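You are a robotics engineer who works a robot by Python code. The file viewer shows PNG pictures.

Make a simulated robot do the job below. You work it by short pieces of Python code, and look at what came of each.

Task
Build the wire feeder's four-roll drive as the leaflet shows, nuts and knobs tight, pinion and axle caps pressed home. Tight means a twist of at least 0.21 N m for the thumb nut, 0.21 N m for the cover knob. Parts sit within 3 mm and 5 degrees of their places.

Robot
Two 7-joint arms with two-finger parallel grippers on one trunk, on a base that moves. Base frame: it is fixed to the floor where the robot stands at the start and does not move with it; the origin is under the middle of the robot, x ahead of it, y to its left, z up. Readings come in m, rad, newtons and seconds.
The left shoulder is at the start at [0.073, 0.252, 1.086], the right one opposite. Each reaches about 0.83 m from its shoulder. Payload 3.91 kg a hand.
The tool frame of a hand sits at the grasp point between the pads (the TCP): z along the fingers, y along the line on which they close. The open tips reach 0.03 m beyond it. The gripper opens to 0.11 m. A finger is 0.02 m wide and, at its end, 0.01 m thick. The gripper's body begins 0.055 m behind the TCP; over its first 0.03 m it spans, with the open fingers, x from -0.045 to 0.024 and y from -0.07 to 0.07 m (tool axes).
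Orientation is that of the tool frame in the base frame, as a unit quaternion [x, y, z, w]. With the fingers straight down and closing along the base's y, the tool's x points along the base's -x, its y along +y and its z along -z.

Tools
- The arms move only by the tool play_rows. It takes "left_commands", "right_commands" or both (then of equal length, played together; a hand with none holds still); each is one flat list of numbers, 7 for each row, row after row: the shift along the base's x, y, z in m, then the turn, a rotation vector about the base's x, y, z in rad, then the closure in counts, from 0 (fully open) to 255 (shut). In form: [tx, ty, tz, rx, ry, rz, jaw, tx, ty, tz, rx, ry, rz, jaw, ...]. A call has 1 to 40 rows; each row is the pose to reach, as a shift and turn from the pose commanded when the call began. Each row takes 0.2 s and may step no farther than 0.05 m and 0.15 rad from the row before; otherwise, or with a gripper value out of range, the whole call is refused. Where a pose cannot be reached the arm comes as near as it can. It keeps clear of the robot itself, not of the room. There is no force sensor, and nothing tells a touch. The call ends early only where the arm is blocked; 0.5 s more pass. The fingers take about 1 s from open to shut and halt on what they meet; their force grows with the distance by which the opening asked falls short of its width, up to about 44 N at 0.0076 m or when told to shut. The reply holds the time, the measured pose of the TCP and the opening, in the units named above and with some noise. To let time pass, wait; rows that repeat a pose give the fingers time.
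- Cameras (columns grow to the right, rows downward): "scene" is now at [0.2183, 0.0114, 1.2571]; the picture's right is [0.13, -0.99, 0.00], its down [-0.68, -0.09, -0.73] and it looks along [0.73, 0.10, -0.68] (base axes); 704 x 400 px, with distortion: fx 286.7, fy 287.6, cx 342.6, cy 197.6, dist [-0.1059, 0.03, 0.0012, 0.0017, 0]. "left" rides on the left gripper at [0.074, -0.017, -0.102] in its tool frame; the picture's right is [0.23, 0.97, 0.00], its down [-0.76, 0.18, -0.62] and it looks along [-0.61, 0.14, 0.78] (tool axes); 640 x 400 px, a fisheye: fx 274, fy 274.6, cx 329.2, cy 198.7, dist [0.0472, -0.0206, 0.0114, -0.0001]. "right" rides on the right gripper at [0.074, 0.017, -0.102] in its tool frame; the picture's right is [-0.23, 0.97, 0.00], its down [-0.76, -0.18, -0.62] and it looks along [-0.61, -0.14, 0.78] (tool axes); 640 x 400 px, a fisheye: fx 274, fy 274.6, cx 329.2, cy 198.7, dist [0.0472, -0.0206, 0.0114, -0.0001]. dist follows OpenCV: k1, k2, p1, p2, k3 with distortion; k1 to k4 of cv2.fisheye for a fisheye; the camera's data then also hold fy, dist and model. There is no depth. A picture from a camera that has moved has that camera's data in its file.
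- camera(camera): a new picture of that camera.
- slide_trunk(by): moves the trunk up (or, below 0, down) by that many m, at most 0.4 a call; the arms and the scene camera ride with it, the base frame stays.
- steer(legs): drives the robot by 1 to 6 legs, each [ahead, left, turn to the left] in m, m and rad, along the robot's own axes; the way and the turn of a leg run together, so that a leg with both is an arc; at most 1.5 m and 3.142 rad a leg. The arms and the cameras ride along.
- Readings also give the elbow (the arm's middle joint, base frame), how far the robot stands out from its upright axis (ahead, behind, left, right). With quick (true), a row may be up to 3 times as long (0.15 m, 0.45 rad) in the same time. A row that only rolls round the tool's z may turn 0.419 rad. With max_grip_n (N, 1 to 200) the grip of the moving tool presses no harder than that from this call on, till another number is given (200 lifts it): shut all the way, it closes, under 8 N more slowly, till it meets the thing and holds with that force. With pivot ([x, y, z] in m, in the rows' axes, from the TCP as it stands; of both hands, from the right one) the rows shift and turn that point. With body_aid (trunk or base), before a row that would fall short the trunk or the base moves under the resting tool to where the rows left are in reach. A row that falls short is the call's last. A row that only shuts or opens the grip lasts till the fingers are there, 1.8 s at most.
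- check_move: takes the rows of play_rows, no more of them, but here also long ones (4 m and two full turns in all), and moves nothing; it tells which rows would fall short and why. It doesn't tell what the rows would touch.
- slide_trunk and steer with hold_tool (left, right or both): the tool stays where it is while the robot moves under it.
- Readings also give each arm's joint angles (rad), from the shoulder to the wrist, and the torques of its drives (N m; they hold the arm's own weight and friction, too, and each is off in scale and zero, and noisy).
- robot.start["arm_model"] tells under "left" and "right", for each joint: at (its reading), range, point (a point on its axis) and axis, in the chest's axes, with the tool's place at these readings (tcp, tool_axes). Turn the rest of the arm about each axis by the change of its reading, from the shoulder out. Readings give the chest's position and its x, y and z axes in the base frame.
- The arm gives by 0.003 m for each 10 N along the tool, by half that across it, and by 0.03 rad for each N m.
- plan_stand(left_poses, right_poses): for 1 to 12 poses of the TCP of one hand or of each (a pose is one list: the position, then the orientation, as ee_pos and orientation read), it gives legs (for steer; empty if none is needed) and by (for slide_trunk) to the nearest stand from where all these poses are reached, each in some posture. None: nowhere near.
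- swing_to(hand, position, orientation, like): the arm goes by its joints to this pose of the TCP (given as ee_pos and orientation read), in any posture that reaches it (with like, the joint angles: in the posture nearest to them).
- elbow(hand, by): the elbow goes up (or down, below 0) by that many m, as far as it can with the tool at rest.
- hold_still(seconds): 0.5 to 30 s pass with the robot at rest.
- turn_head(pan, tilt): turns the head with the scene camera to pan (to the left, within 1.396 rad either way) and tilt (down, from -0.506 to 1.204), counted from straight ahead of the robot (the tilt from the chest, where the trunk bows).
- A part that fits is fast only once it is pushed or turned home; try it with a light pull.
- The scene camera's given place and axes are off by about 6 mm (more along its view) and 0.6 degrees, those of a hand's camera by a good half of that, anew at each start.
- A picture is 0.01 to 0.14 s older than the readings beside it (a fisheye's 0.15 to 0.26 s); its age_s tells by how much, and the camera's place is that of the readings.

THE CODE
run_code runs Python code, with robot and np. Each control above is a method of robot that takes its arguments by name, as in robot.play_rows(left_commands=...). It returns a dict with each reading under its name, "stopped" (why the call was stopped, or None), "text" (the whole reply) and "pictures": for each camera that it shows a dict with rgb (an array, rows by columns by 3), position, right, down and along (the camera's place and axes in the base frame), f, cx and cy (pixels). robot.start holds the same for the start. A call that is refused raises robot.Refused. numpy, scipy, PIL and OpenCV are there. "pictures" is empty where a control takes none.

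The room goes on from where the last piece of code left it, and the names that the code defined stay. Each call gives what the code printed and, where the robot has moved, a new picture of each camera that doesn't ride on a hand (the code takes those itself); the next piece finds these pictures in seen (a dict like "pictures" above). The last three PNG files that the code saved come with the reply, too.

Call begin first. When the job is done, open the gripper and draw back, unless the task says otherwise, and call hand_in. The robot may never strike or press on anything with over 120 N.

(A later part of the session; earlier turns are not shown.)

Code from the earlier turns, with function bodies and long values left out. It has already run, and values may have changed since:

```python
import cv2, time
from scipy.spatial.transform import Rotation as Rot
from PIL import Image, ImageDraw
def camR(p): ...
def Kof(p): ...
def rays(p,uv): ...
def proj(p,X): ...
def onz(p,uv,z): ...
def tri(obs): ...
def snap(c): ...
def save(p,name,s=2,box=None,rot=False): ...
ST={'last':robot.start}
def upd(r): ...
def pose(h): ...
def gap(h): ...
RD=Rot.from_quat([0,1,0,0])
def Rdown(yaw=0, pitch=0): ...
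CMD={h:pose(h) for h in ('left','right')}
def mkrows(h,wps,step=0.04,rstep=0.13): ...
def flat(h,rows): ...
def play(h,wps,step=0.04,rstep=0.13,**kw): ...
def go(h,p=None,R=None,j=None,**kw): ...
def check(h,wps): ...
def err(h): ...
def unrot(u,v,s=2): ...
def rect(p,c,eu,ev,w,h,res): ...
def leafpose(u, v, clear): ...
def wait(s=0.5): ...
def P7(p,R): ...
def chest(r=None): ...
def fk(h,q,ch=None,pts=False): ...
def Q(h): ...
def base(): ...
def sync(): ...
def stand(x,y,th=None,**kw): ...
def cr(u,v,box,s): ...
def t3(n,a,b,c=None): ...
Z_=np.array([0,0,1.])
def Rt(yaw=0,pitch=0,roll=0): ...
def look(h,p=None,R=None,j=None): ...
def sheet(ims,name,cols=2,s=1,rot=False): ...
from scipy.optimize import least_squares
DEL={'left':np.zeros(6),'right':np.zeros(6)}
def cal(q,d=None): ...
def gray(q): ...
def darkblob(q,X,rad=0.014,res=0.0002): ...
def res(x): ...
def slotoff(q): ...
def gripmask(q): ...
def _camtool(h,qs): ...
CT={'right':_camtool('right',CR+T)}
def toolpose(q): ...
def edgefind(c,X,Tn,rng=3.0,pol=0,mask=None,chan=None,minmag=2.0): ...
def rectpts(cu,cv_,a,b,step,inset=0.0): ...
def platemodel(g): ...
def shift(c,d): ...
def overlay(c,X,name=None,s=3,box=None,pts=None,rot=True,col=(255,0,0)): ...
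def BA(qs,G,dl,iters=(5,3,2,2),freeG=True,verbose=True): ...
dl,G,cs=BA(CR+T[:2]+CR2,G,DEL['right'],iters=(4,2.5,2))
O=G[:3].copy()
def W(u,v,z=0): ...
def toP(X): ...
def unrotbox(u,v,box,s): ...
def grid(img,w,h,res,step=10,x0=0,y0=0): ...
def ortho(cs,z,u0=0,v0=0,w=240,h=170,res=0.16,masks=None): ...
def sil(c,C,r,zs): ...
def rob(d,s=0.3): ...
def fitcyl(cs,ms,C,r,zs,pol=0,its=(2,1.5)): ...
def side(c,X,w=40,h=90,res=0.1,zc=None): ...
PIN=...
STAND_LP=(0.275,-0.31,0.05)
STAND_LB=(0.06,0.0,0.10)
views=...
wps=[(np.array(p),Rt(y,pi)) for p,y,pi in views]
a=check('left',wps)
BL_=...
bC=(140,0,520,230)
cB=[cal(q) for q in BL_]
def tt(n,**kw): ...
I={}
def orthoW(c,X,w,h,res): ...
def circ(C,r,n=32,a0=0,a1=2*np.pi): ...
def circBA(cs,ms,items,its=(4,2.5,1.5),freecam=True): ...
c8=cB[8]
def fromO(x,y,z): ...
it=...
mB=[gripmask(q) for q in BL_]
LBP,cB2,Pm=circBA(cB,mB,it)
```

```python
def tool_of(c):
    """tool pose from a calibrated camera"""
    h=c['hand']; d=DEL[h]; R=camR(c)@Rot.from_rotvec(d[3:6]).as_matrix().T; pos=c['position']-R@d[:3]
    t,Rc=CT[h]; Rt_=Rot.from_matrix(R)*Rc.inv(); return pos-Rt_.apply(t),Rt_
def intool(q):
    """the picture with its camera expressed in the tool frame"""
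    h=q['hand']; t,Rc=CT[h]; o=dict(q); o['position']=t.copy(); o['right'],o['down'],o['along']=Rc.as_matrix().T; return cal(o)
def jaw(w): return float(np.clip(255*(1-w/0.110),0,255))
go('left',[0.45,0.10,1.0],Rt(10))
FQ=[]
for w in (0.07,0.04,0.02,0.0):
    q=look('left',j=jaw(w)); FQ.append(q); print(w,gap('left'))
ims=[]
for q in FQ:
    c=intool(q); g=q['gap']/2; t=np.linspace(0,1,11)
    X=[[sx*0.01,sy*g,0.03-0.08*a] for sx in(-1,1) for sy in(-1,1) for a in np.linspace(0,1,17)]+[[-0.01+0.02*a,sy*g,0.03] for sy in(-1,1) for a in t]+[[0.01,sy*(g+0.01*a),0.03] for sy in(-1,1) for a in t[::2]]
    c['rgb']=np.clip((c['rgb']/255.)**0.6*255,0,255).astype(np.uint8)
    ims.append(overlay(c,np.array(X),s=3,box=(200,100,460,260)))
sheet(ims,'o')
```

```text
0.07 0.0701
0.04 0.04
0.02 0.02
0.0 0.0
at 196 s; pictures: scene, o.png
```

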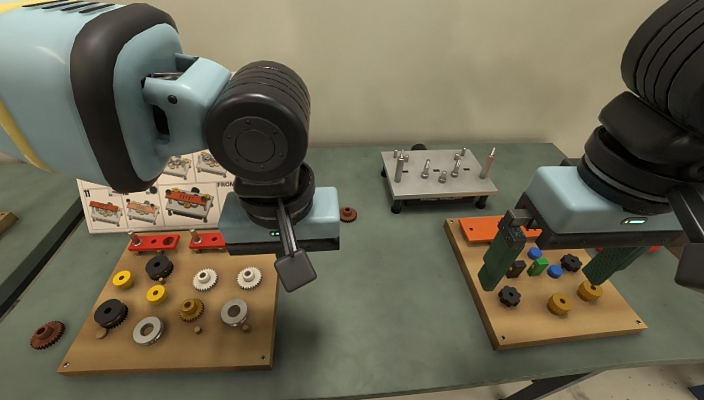

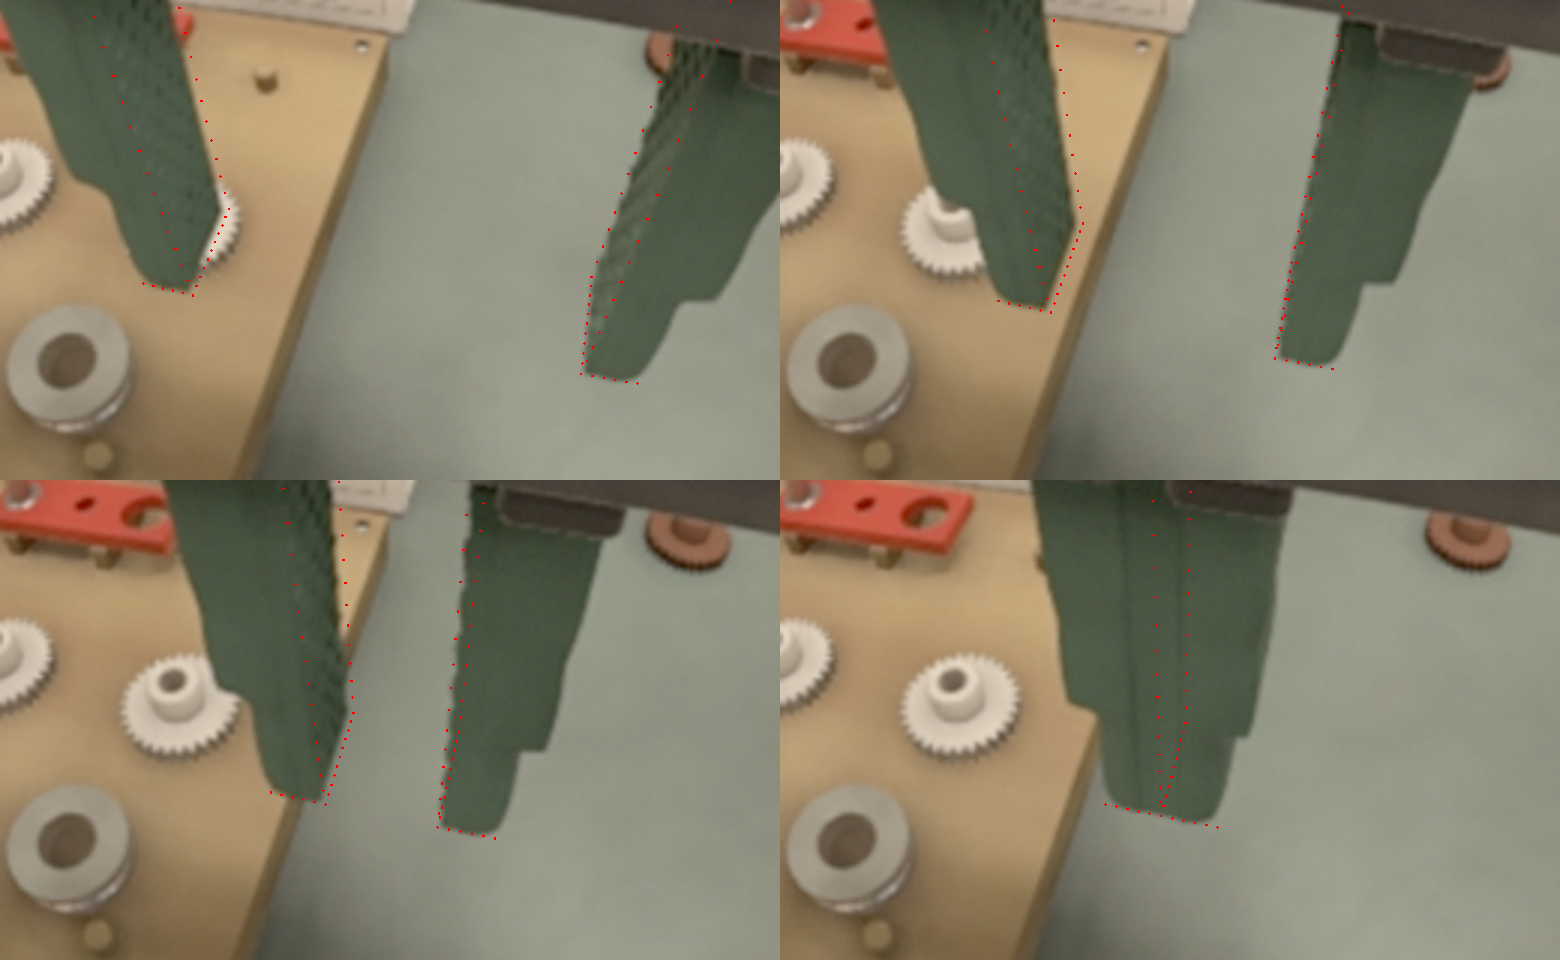

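```python
def cat(parts): return tuple(np.concatenate([p[i] for p in parts]) for i in range(4))
def mcirc(C,r,pol=0,n=None):
    a=circ(C,r,n or (16 if r<0.007 else 32)); return (*a,np.full(len(a[0]),pol))
def boardmodel(D,skip=()):
    return cat([mcirc(v[:3],r,pl) for n,v in D.items() if n not in skip for r,pl in zip(v[3],v[4])])
def findall(c,M,rng,m,minmag=4):
    P,Tg,No,pol=M; e=np.zeros((len(P),2));nn=e.copy();ok=np.zeros(len(P),bool)
    for pl in set(pol):
        s_=pol==pl; e[s_],nn[s_],ok[s_],_=edgefind(c,P[s_],(Tg[s_],No[s_]),rng,pl,m,minmag=minmag)
    return e,nn,ok
def locate(q,M,its=(4,2.5,1.5),mask=None,sp=0.001,verbose=False):
    c0=cal(q); m=gripmask(q); x=np.zeros(6)
    if mask is not None: m=m*mask
    for rng in its:
        c=shift(c0,x); MM=M(c) if callable(M) else M; e,n,ok=findall(c,MM,rng,m); P=MM[0][ok]; e=e[ok]; n=n[ok]
        f=lambda x: np.r_[rob(((proj(shift(c0,x),P)-e)*n).sum(1),0.3*max(1,rng/2)),x[:3]/sp,x[3:]/0.0012]
        s=least_squares(f,x,x_scale=0.001,max_nfev=20); x=s.x
    c=shift(c0,x); d=((proj(c,P)-e)*n).sum(1); c['fit']=(int((abs(d)<0.5).sum()),len(d),round(float(np.median(abs(d))),2)); c['pts']=P; c['shift']=x
    c['sd']=np.sqrt(np.diag(np.linalg.inv(s.jac.T@s.jac)))[:3]*1000
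    if verbose: print('fit',c['fit'],(x[:3]*1000).round(1),np.degrees(x[3:]).round(2))
    return c
LAST={}
def servo(h,p,R,M,n=4,tol=0.35,rtol=0.2,mask=None,move=True,off=np.zeros(3),**kw):
    """brings the point 'off' (tool frame) to p"""
    p=np.array(p)
    if move: go(h,p-R.apply(off)+LAST.get(h+'bias',0),R,**kw)
    for i in range(n+1):
        q=look(h); c=locate(q,M,mask=mask); tp,tR=tool_of(c); LAST[h]=c
        e=p-(tp+tR.apply(off)); er=(R*tR.inv()).as_rotvec()
        print(' servo',(e*1000).round(2),np.degrees(er).round(2),c['fit'])
        if (np.linalg.norm(e[:2])<tol/1000 and abs(e[2])<0.0008 and np.degrees(np.linalg.norm(er))<rtol*1.5) or i==n: break
        if np.linalg.norm(e)>0.012: print('too far off'); break
        if np.degrees(np.linalg.norm(er))<rtol: er=er*0
        Rn=Rot.from_rotvec(er)*CMD[h][1]
        go(h,CMD[h][0]+e*0.9-(Rn.apply(off)-CMD[h][1].apply(off)),Rn)
    LAST[h+'bias']=CMD[h][0]-tp
    return c
def armpose(n):
    p=np.array(LBP[n+'p'][:3]); hh=np.array(LBP[n+'h'][:3]); d=hh-p; return p,np.degrees(np.arctan2(d[1],d[0]))
pB,yB=armpose('armB'); print(pB,yB)
dB=np.array([np.cos(np.radians(yB)),np.sin(np.radians(yB)),0])
gp=pB-0.006*dB; gp[2]=0.8765+0.03
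go('left',gp+[-0.03,0,0.09],Rt(yB),jaw(0.044))
c=servo('left',gp+[0,0,0.04],Rt(yB),boardmodel(LBP))
overlay(c,c['pts'],'o',4,box=(140,0,520,230))
```

```text
[0.5603 0.2836 0.8831] -80.49194307450865
 servo [ 0.62 -0.31 -1.51] [-0.1  -0.13 -0.02] (220, 233, 0.11)
 servo [-0.19  0.51  0.23] [-0.06 -0.06 -0.07] (204, 224, 0.14)
 servo [-0.19 -0.18  0.25] [-0.14 -0.11  0.01] (211, 232, 0.14)
at 202 s; pictures: scene, o.png
```

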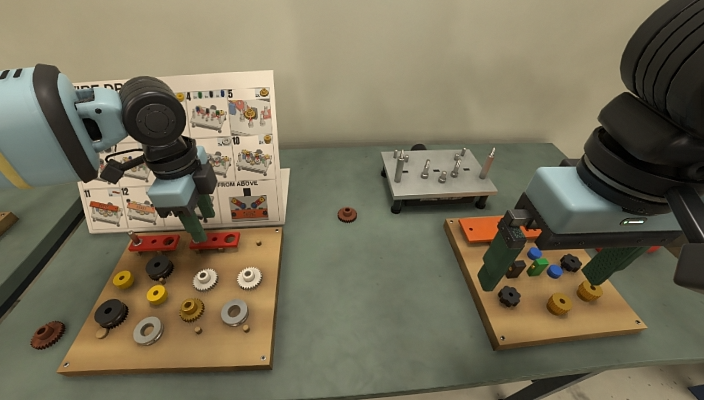

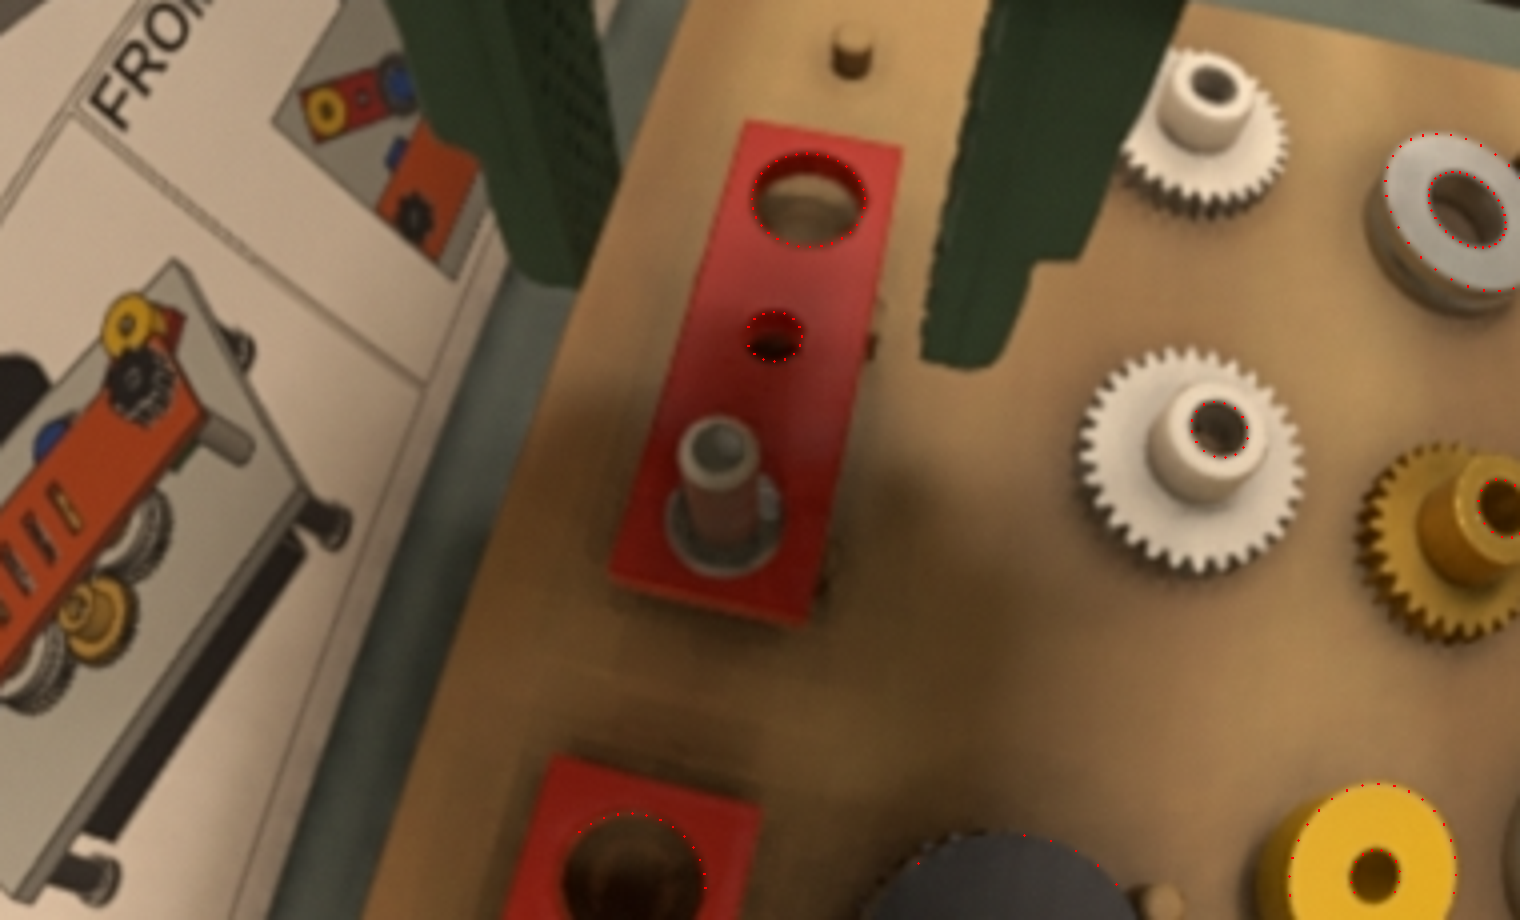

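```python
c=servo('left',gp,Rt(yB),boardmodel(LBP),step=0.02)
go('left',j=255,max_grip_n=30); print('gap',gap('left'))
q=look('left'); c=locate(q,boardmodel(LBP,('armBp','armBh')),verbose=True); tp,tR=tool_of(c)
print('pivot in tool',tR.inv().apply(np.array(LBP['armBp'][:3])-tp)*1000,tR.inv().apply(np.array(LBP['armBh'][:3])-tp)*1000)
a=overlay(c,boardmodel(LBP)[0],None,4,box=(230,30,420,230))
go('left',CMD['left'][0]+[0,0,0.03],step=0.01); q2=look('left'); print('gap',gap('left'))
b=overlay(c|{'rgb':q2['rgb']},boardmodel(LBP)[0][:48],None,4,box=(230,30,420,230)); sheet([a,b],'o')
```

```text
servo [ 0.11  0.67 -0.35] [-0.06 -0.07 -0.06] (144, 160, 0.15)
 servo [ 0.12  0.68 -0.55] [-0.05 -0.05 -0.04] (144, 159, 0.17)
 servo [-0.77 -0.55  0.55] [-0.03 -0.07 -0.1 ] (145, 160, 0.17)
 servo [ 0.19 -0.41  0.36] [-0.04 -0.04 -0.06] (142, 156, 0.17)
 servo [-0.87 -0.41 -0.64] [-0.13 -0.07 -0.01] (146, 157, 0.16)
gap 0.0292
fit (111, 117, 0.14) [-0.3  0.6  0.5] [-0.06  0.06 -0.05]
pivot in tool [-6.2815 -0.9137 24.2622] [-34.265   -0.9082  24.4542]
gap 0.0292
at 210 s; pictures: scene, o.png
```

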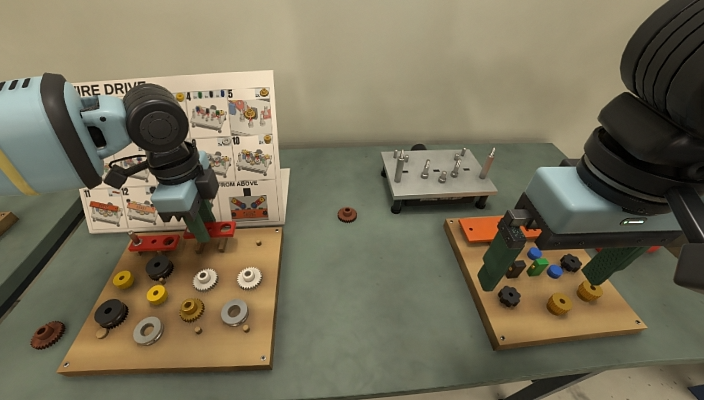

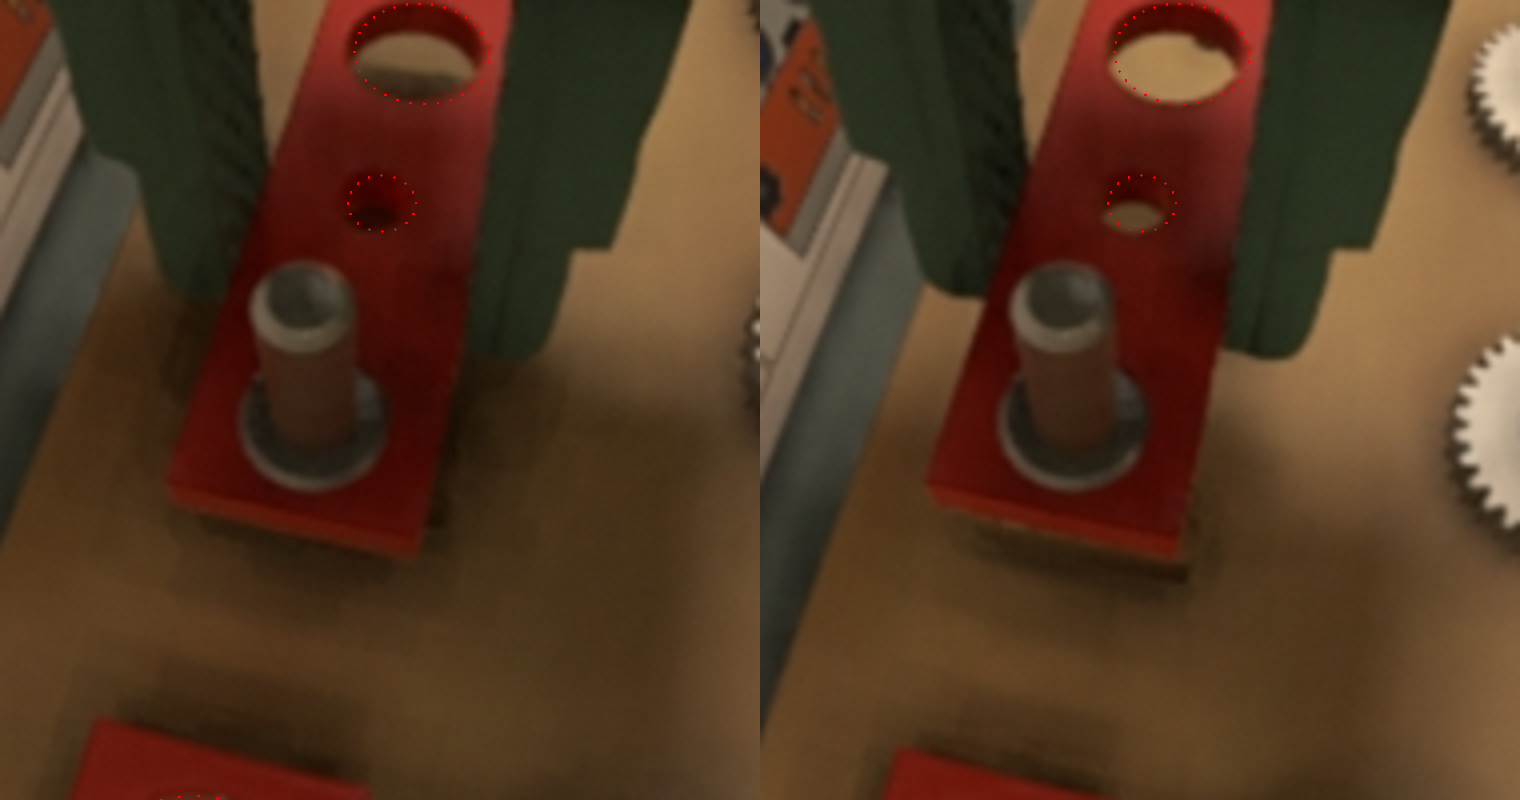

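```python
def mline(a,b,no,n,pol=0):
    a=np.array(a,float);b=np.array(b,float); t=(b-a)/np.linalg.norm(b-a); P=a+np.linspace(0,1,n)[:,None]*(b-a)
    return P,np.tile(t,(n,1)),np.tile(np.array(no,float),(n,1)),np.full(n,pol)
def xf(M,p,R): return (R.apply(M[0])+p,R.apply(M[1]),R.apply(M[2]),M[3])
def fitpose(c,M,p0,R0,sig=(0.003,0.003,0.0003,0.003,0.003,0.03),its=(4,2.5,1.5),mask=None,minmag=2.0):
    x=np.zeros(6); pose_=lambda x:(p0+x[:3],Rot.from_rotvec(x[3:])*R0)
    for rng in its:
        MM=xf(M,*pose_(x)); e,n,ok=findall(c,MM,rng,mask,minmag); P=M[0][ok];e=e[ok];n=n[ok]
        def f(x):
            p,R=pose_(x); return np.r_[rob(((proj(c,R.apply(P)+p)-e)*n).sum(1),0.3*max(1,rng/2)),x/np.array(sig)]
        s=least_squares(f,x,x_scale=0.001,max_nfev=20); x=s.x
    p,R=pose_(x); d=((proj(c,R.apply(P)+p)-e)*n).sum(1)
    print('  pose fit',(p*1000).round(2),np.degrees((R*R0.inv()).as_rotvec()).round(2),(abs(d)<0.5).sum(),len(d),np.median(abs(d)).round(2))
    return p,R
# red arm, own frame: x towards the big hole, z up, origin = top of the pivot hole
M_ARM=cat([mcirc([0,0,0],0.0045),mcirc([0.028,0,0],0.01005),mline([-0.04,0.015,0],[0.035,0.015,0],[0,1,0],20),mline([-0.04,-0.015,0],[0.035,-0.015,0],[0,-1,0],20)])
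ct=intool(q2); hp,hR=fitpose(ct,M_ARM,np.array([-0.0063,-0.0003,0.0243]),RD)
overlay(ct,xf(M_ARM,hp,hR)[0],'o',5,box=(230,50,420,230))
go('left',[0.50,0.25,1.05],Rt(-30))
stand(*STAND_LP)
```

```text
pose fit [-5.83  0.13 24.01] [ 0.04 -0.33  0.  ] 57 74 0.18
base [ 0.2716 -0.309   0.053 ]
at 216 s; pictures: scene, o.png
```

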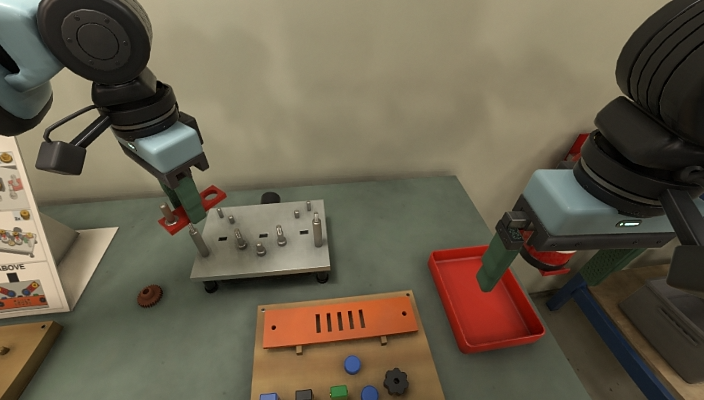

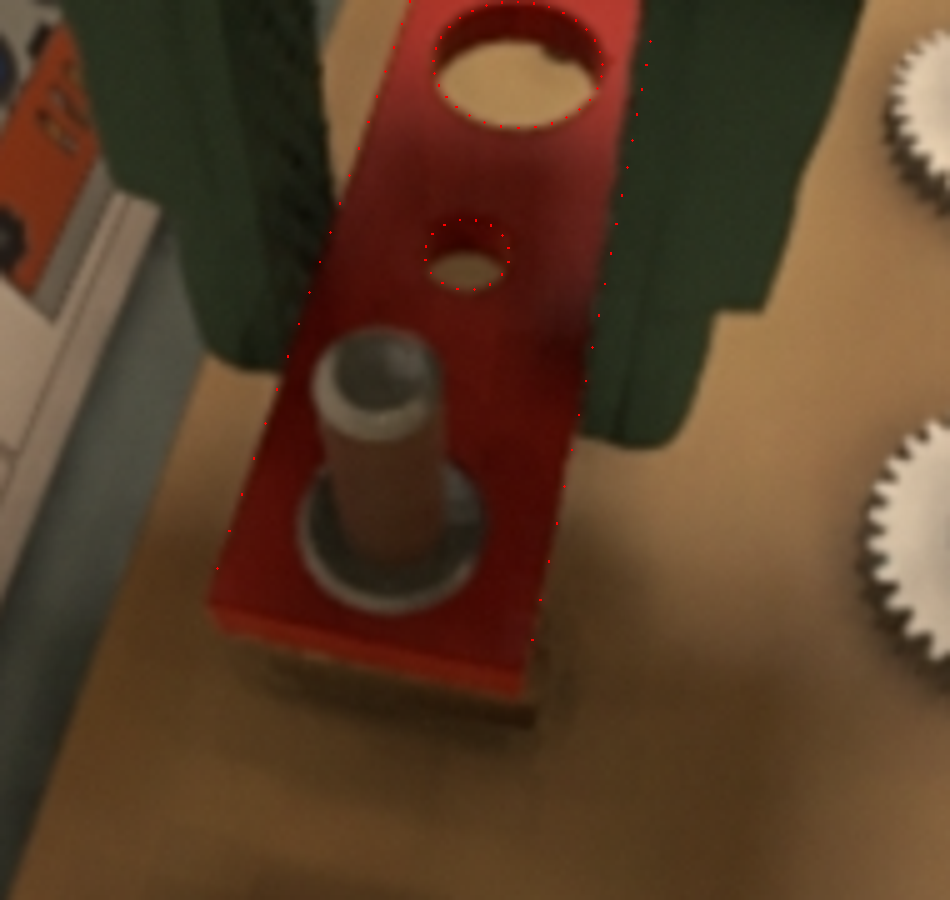

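```python
FEAT=dict(slots={'slotL','slotM','slotR'},pins={'postL':(6.85,8,55),'postR':(6.85,8,55),'drvL':(4.8,14,25),'drvR':(4.8,14,25),'pin':(4.85,14,22),'pivL':(4.4,2,11),'pivR':(4.4,2,11),'rearL':(3.9,2,17),'rearR':(3.9,2,17)},extra={})
def MPL(c):
    P,Tg,No,pol=platemodel(G); keep=~((pol==-1)&(((c['position']-P)*No).sum(1)>-0.002))
    for k,n in enumerate(['slotL','slotM','slotR']):
        if n not in FEAT['slots']: keep[120+12*k:132+12*k]=False
    parts=[(P[keep],Tg[keep],No[keep],pol[keep])]
    for n,(r,z0,z1) in FEAT['pins'].items():
        C=W(*PIN[n])
        if np.linalg.norm(c['position'][:2]-C[:2])<0.04: continue
        a=sil(c,C,r/1000,O[2]+np.linspace(z0,z1,max(3,int((z1-z0)/5)))/1000); parts.append((*a,np.zeros(len(a[0]),int)))
    parts+=list(FEAT['extra'].values())
    return cat(parts)
def heldmask(h,boxes,hp,hR):
    q=dict(LAST[h]); ct=intool(q); m=np.ones((400,640),np.uint8)
    for pts in boxes:
        uv=proj(ct,hR.apply(pts)+hp); cv2.fillConvexPoly(m,cv2.convexHull(uv.astype(np.int32)),0)
    return cv2.erode(m,np.ones((7,7),np.uint8))
def boxpts(x0,x1,y0,y1,z0,z1): return np.array([[x,y,z] for x in np.linspace(x0,x1,5) for y in (y0,y1) for z in (z0,z1)])/1000
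def cylpts(r,z0,z1,x=0,y=0): return np.vstack([circ([x,y,z],r,16)[0] for z in (z0,z1)])/1000
ARMBOX=[boxpts(-43,43,-15,15,-8,0),cylpts(5,0,29,-32)]
def armyaw(s): 
    d=W(*PIN['rear'+s])-W(*PIN['piv'+s]); return np.degrees(np.arctan2(d[1],d[0]))
yL=armyaw('L'); print(yL,armyaw('R'))
hm=heldmask('left',ARMBOX,hp,hR)
tgt=lambda zb: W(*PIN['pivL'],zb+8)
print(check('left',[(tgt(100)-Rt(yL).apply(hp),Rt(yL)),(tgt(0)-Rt(yL).apply(hp),Rt(yL))]))
go('left',tgt(100)-Rt(yL).apply(hp),Rt(yL)); LAST['leftbias']=0
c=servo('left',tgt(28),Rt(yL),MPL,mask=hm,off=hp,tol=0.6,n=2,step=0.025)
fitpose(intool(c),M_ARM,hp,RD)
overlay(c,c['pts'],'o',3); print(Q('left'))
```

```text
64.79971485086766 -45.31705841429819
every row is in reach
 servo [ 2.71  0.8  -0.91] [0.06 0.12 0.12] (70, 87, 0.23)
 servo [ 0.05 -0.55  0.45] [0.2  0.12 0.13] (75, 87, 0.2)
  pose fit [-5.85  0.16 23.93] [ 0.04 -0.24  0.15] 56 75 0.22
[ 2.419  0.593 -1.995  1.597  1.862 -1.349  1.981]
at 222 s; pictures: scene, o.png
```

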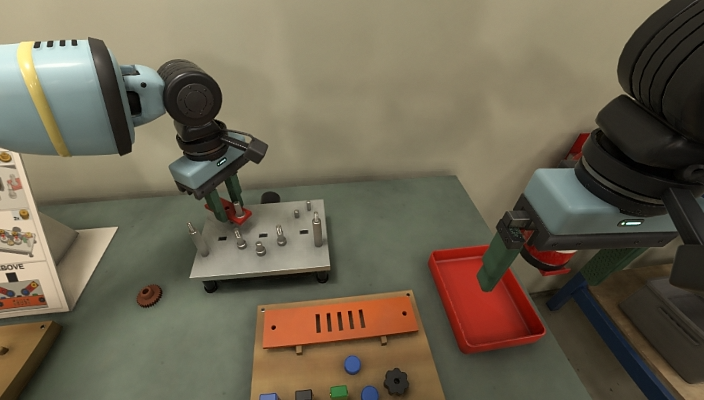

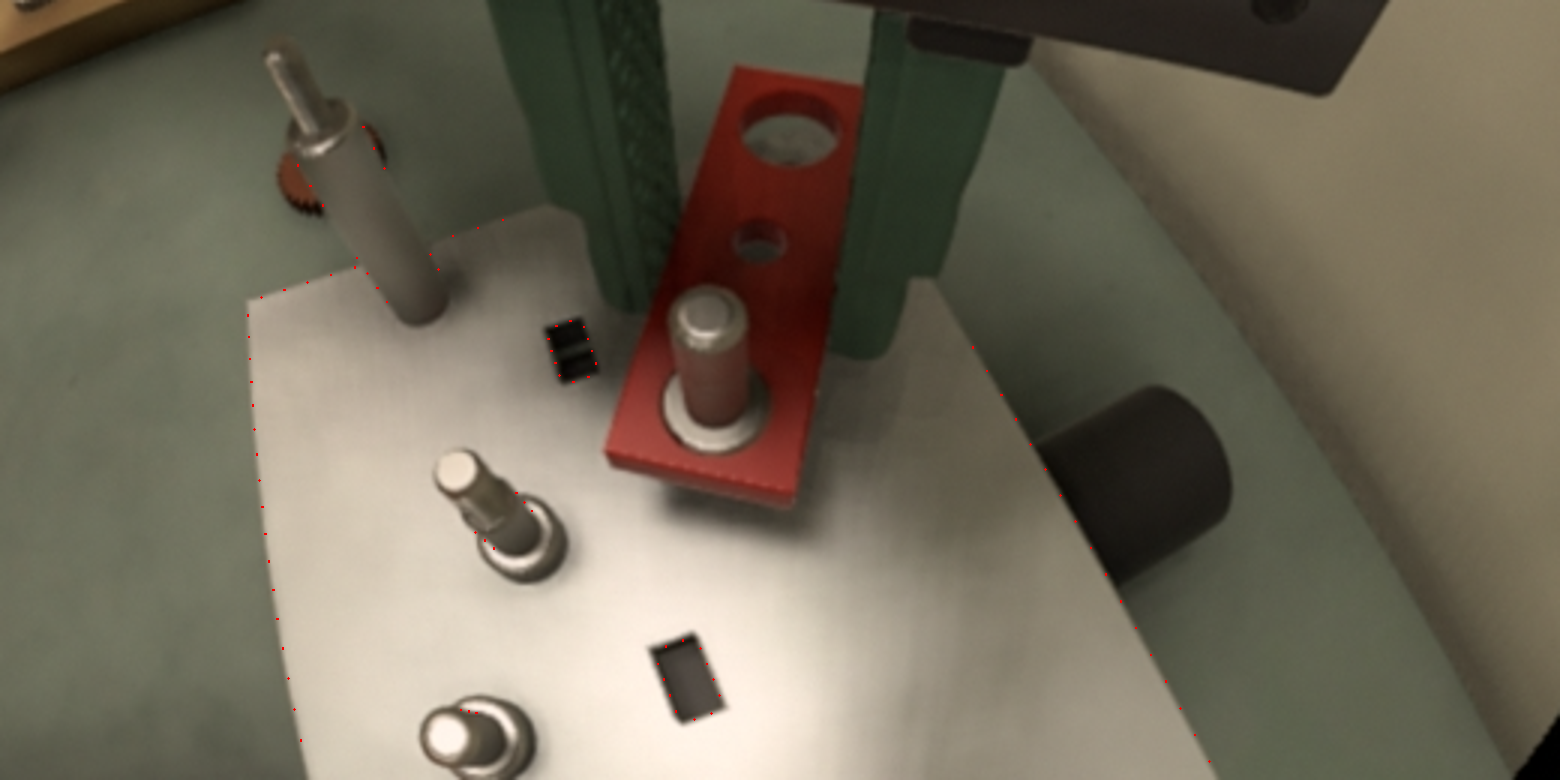

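```python
def TQ(h): return np.array(ST['last'][h+'_joint torques'])
def where(h,M,off,mask=None):
    q=look(h); c=locate(q,M,mask=mask); tp,tR=tool_of(c); LAST[h]=c; return tp+tR.apply(off),tR,c
def lower(h,p_end,R,off,M,mask,dz=3.0,lagmax=2.0,corr=True,maxsteps=15,ztol=0.6):
    """steps down until the point off is at p_end's height or the hand lags behind the command"""
    X,tR,c=where(h,M,off,mask); z0=X[2]; c0=CMD[h][0][2]; log=[]
    for i in range(maxsteps):
        rem=(X[2]-p_end[2])*1000
        if rem<ztol: break
        d=min(dz,max(rem,1.2)); e=(p_end-X)*[1,1,0]
        if not corr or np.linalg.norm(e)<0.0004: e=e*0
        go(h,CMD[h][0]+np.clip(e*0.6,-0.001,0.001)-Z_*d/1000)
        X,tR,c=where(h,M,off,mask); lag=((X[2]-z0)-(CMD[h][0][2]-c0))*1000
        print(' down: err',((X-p_end)*1000).round(2),'lag',round(lag,1),'tilt',np.degrees((tR*R.inv()).as_rotvec()).round(2),c['fit'],TQ(h))
        if lag>lagmax: print(' blocked'); return False
    return True
c=servo('left',tgt(17.5),Rt(yL),MPL,mask=hm,off=hp,tol=0.45,n=4,step=0.025)
lower('left',tgt(0.3),Rt(yL),hp,MPL,hm)
c=LAST['left']; fitpose(intool(c),M_ARM,hp,RD); overlay(c,c['pts'],'o',4,box=(140,0,520,230))
```

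```text
servo [-0.31  0.88 -0.09] [0.1  0.09 0.12] (71, 87, 0.18)
 servo [-0.29 -0.23  0.06] [0.08 0.11 0.17] (63, 85, 0.22)
 down: err [ 0.25  0.18 14.94] lag 0.8 tilt [-0.11 -0.15 -0.15] (67, 85, 0.22) [19.15 -1.95  7.11 -2.05 -0.23  0.06 -0.06]
 down: err [ 0.2   0.2  10.52] lag -0.6 tilt [-0.08 -0.17 -0.12] (64, 84, 0.25) [19.59 -1.81  7.09 -2.15 -0.19  0.08 -0.06]
 down: err [0.22 0.15 7.31] lag -0.8 tilt [-0.13 -0.12 -0.11] (60, 81, 0.21) [19.36 -2.17  6.53 -2.15 -0.27  0.02 -0.03]
 down: err [0.48 0.12 5.53] lag 0.4 tilt [-0.1  -0.03 -0.12] (59, 82, 0.2) [19.22 -1.15  6.83 -2.72 -0.64  0.5  -0.03]
 down: err [0.41 0.13 2.23] lag 0.1 tilt [-0.27 -0.12 -0.17] (59, 81, 0.24) [18.79 -0.33  6.21 -2.78 -0.69 -0.22 -0.04]
 down: err [0.53 0.12 0.83] lag 0.9 tilt [-0.38 -0.03 -0.18] (60, 81, 0.22) [19.02  0.02  5.79 -3.93 -1.24 -0.25 -0.07]
 down: err [ 0.58  0.05 -0.39] lag 0.9 tilt [-0.14  0.02 -0.11] (59, 80, 0.22) [18.88 -1.01  5.98 -3.46 -1.03  0.07 -0.08]
  pose fit [-5.96  0.14 23.83] [ 0.06 -0.19 -0.06] 50 67 0.25
at 232 s; pictures: scene, o.png
```

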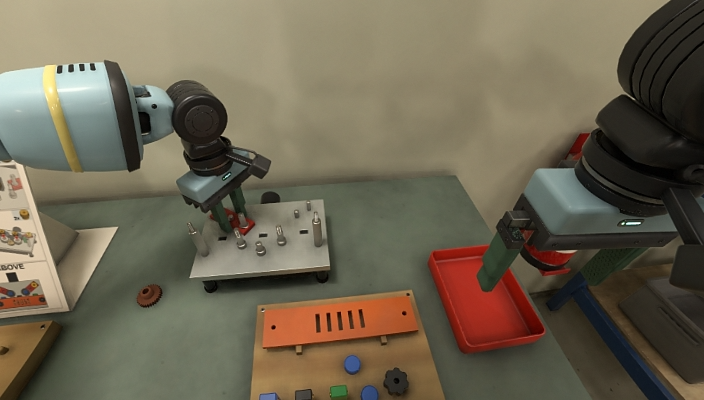

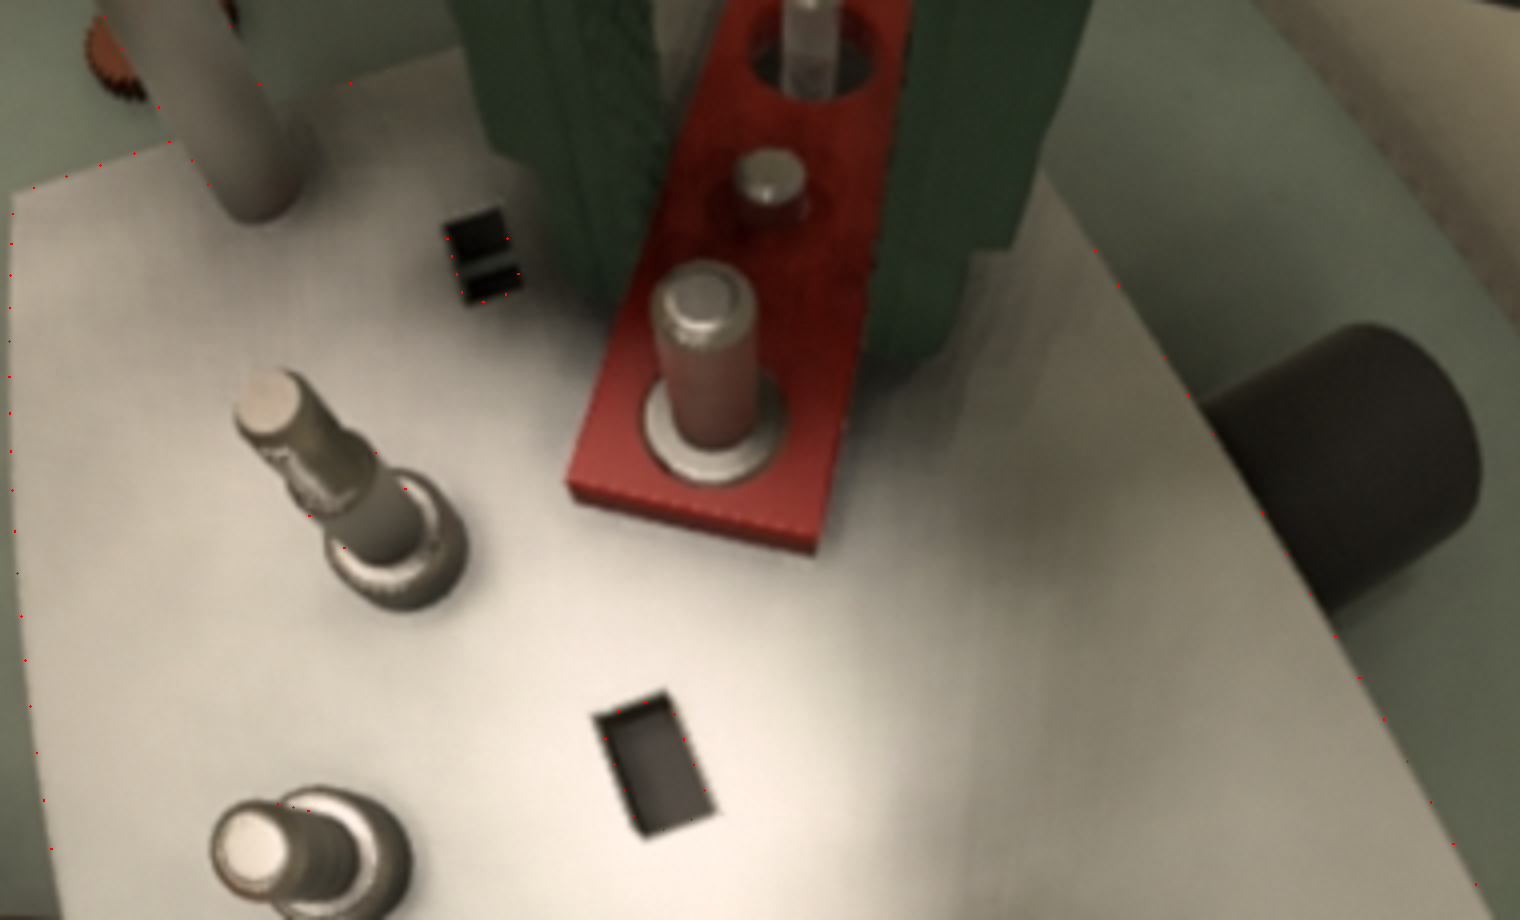

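```python
go('left',CMD['left'][0]+[0.001,0,0]); print(TQ('left'))
go('left',j=jaw(0.040)); go('left',CMD['left'][0]+[0,0,0.045],step=0.015)
del FEAT['pins']['pivL'], FEAT['pins']['rearL']
q=look('left',CMD['left'][0]+[0,0,0.02],j=jaw(0.06)); c=locate(q,MPL,verbose=True)
def armfit(c,s):
    p,R=fitpose(c,M_ARM,W(*PIN['piv'+s],8),Rot.from_euler('z',armyaw(s),degrees=True),sig=(0.002,0.002,0.002,0.003,0.003,0.05),mask=gripmask(c)); print(toP(p)); return p,R
p,R=armfit(c,'L'); overlay(c,xf(M_ARM,p,R)[0],'o',4,box=(140,0,520,230))
```

```text
[19.94 -0.83  6.7  -4.44 -1.33  0.32 -0.06]
fit (92, 103, 0.22) [ 1.5 -0.3  1.7] [0.03 0.02 0.04]
  pose fit [815.56 -73.18 907.43] [-0.13  0.09  0.27] 55 79 0.22
[37.2697 61.5469  7.7637]
at 235 s; pictures: scene, o.png
```

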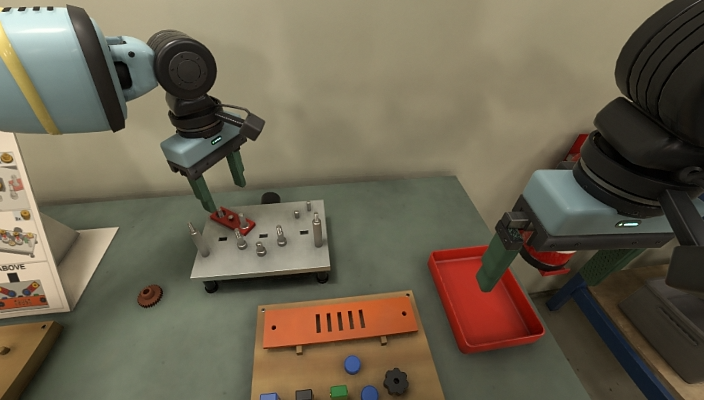

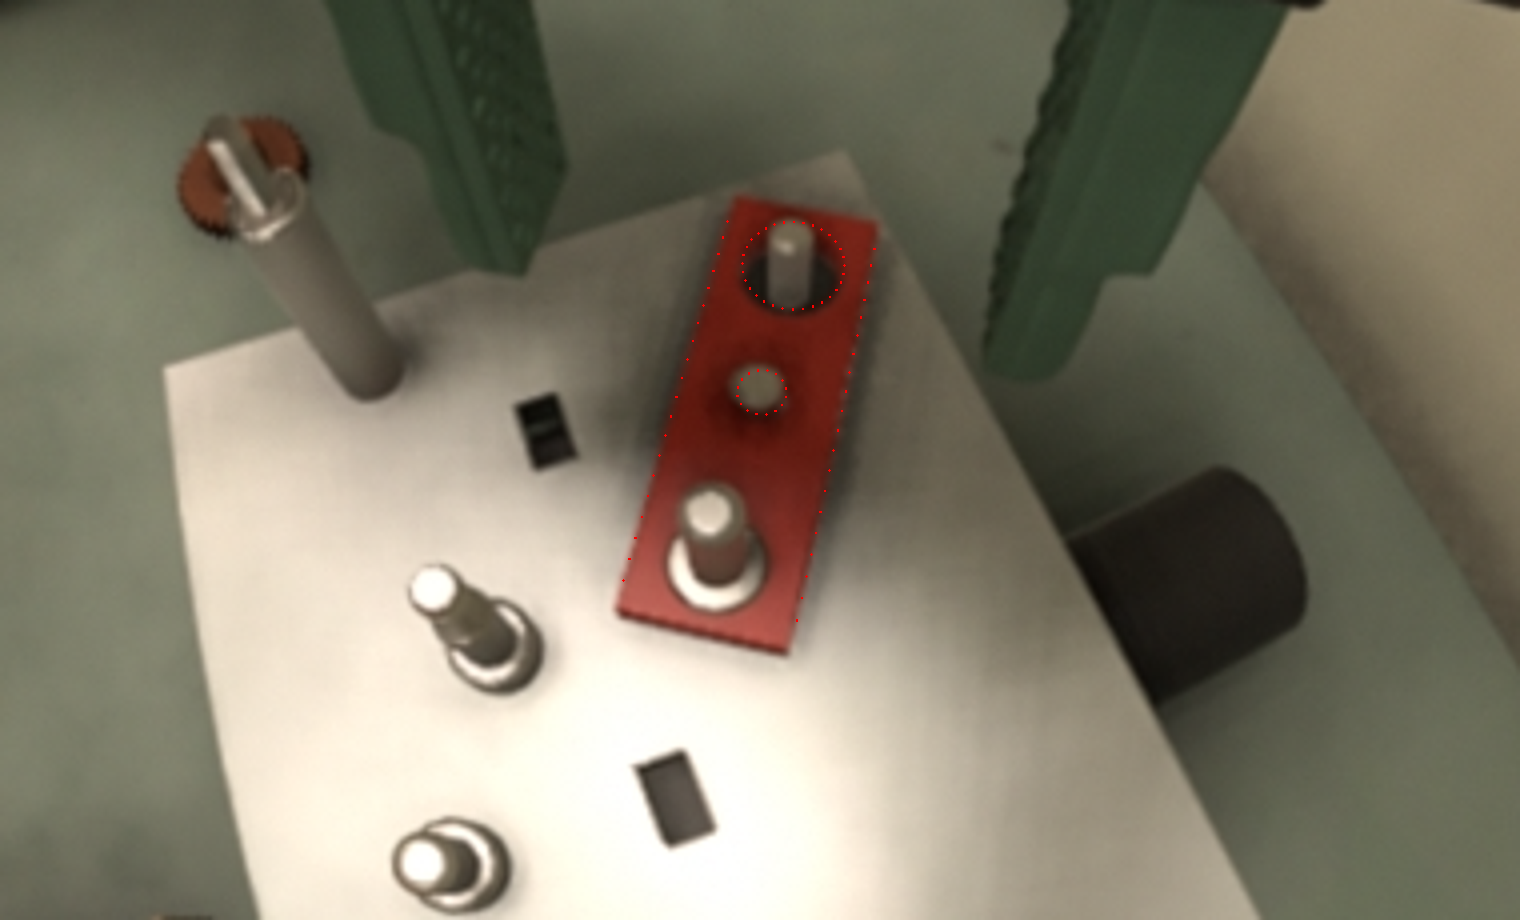

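```python
GONE={'armBp','armBh'}
go('left',W(-40,60,150),Rt(0)); go('left',[0.64,-0.06,1.06],Rt(-30))
stand(*STAND_LB); LAST['leftbias']=0
pA,yA=armpose('armA'); dA=np.array([np.cos(np.radians(yA)),np.sin(np.radians(yA)),0])
gp=pA-0.006*dA; gp[2]=0.8765+0.03
print(yA,check('left',[(gp+[-0.03,0,0.09],Rt(yA)),(gp,Rt(yA))]))
go('left',gp+[-0.03,0,0.09],Rt(yA),jaw(0.044))
c=servo('left',gp+[0,0,0.04],Rt(yA),boardmodel(LBP,GONE),tol=0.7,n=2)
overlay(c,c['pts'],'o',3)
```

```text
base [0.0567 0.0168 0.097 ]
-80.53567853693609 every row is in reach
 servo [-0.81  1.28 -0.21] [ 0.17 -0.24 -0.24] (232, 250, 0.1)
 servo [ 0.17 -0.38 -0.26] [-0.23  0.04  0.07] (230, 248, 0.11)
at 247 s; pictures: scene, o.png
```

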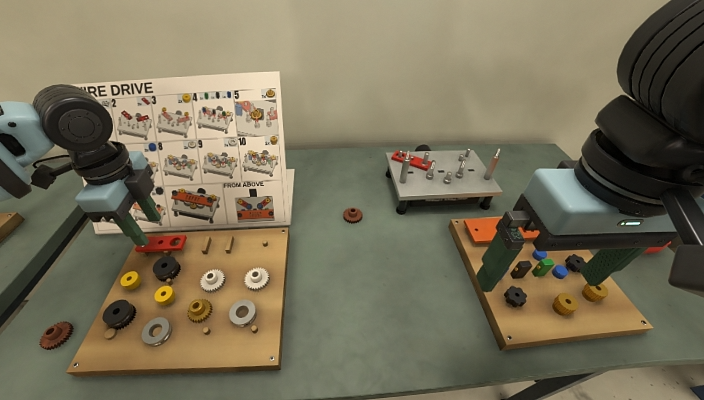

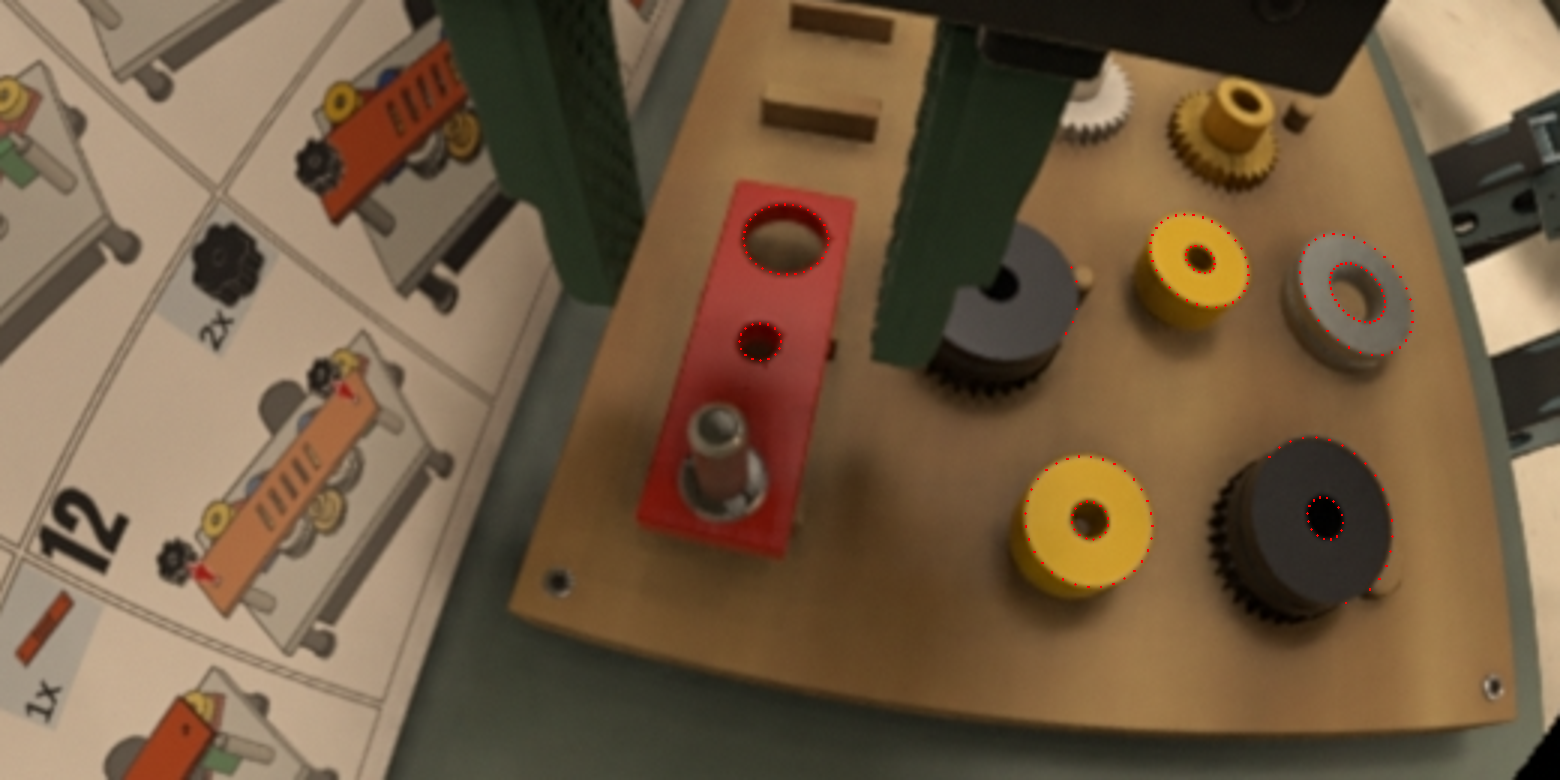

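```python
c=servo('left',gp,Rt(yA),boardmodel(LBP,GONE),step=0.02,tol=0.8,n=2)
go('left',j=255,max_grip_n=30); print('gap',gap('left'))
GONE|={'armAp','armAh'}
q=look('left'); c=locate(q,boardmodel(LBP,GONE),verbose=True); tp,tR=tool_of(c)
h0=tR.inv().apply(np.array(LBP['armAp'][:3])-tp); print(h0*1000)
go('left',CMD['left'][0]+[0,0,0.03],step=0.01); q2=look('left'); print('gap',gap('left'))
ct=intool(q2); hp,hR=fitpose(ct,M_ARM,h0*[1,0,1],RD)
overlay(ct,xf(M_ARM,hp,hR)[0],'o',4,box=(230,50,420,230))
go('left',[0.49,0.36,1.0],Rt(-70)); go('left',[0.50,0.25,1.05],Rt(-30))
stand(*STAND_LP); LAST['leftbias']=0
yR=armyaw('R'); tgt=lambda zb: W(*PIN['pivR'],zb+8)
print(check('left',[(tgt(100)-Rt(yR).apply(hp),Rt(yR)),(tgt(0)-Rt(yR).apply(hp),Rt(yR))]))
```

```text
servo [ 0.26 -1.49 -1.09] [-0.24 -0.02  0.16] (186, 203, 0.13)
 servo [ 0.13 -0.17  0.3 ] [ 0.28  0.06 -0.4 ] (196, 215, 0.14)
 servo [0.08 0.18 0.32] [-0.22 -0.02  0.14] (182, 208, 0.15)
gap 0.0294
fit (166, 172, 0.1) [-0.6  0.5  0.6] [0.09 0.04 0.05]
[-5.9427  0.0229 22.9777]
gap 0.0294
  pose fit [-5.47  0.19 22.86] [ 0.05 -0.34 -0.04] 57 79 0.17
base [ 0.2826 -0.3232  0.058 ]
every row is in reach
at 260 s; pictures: scene, o.png
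```

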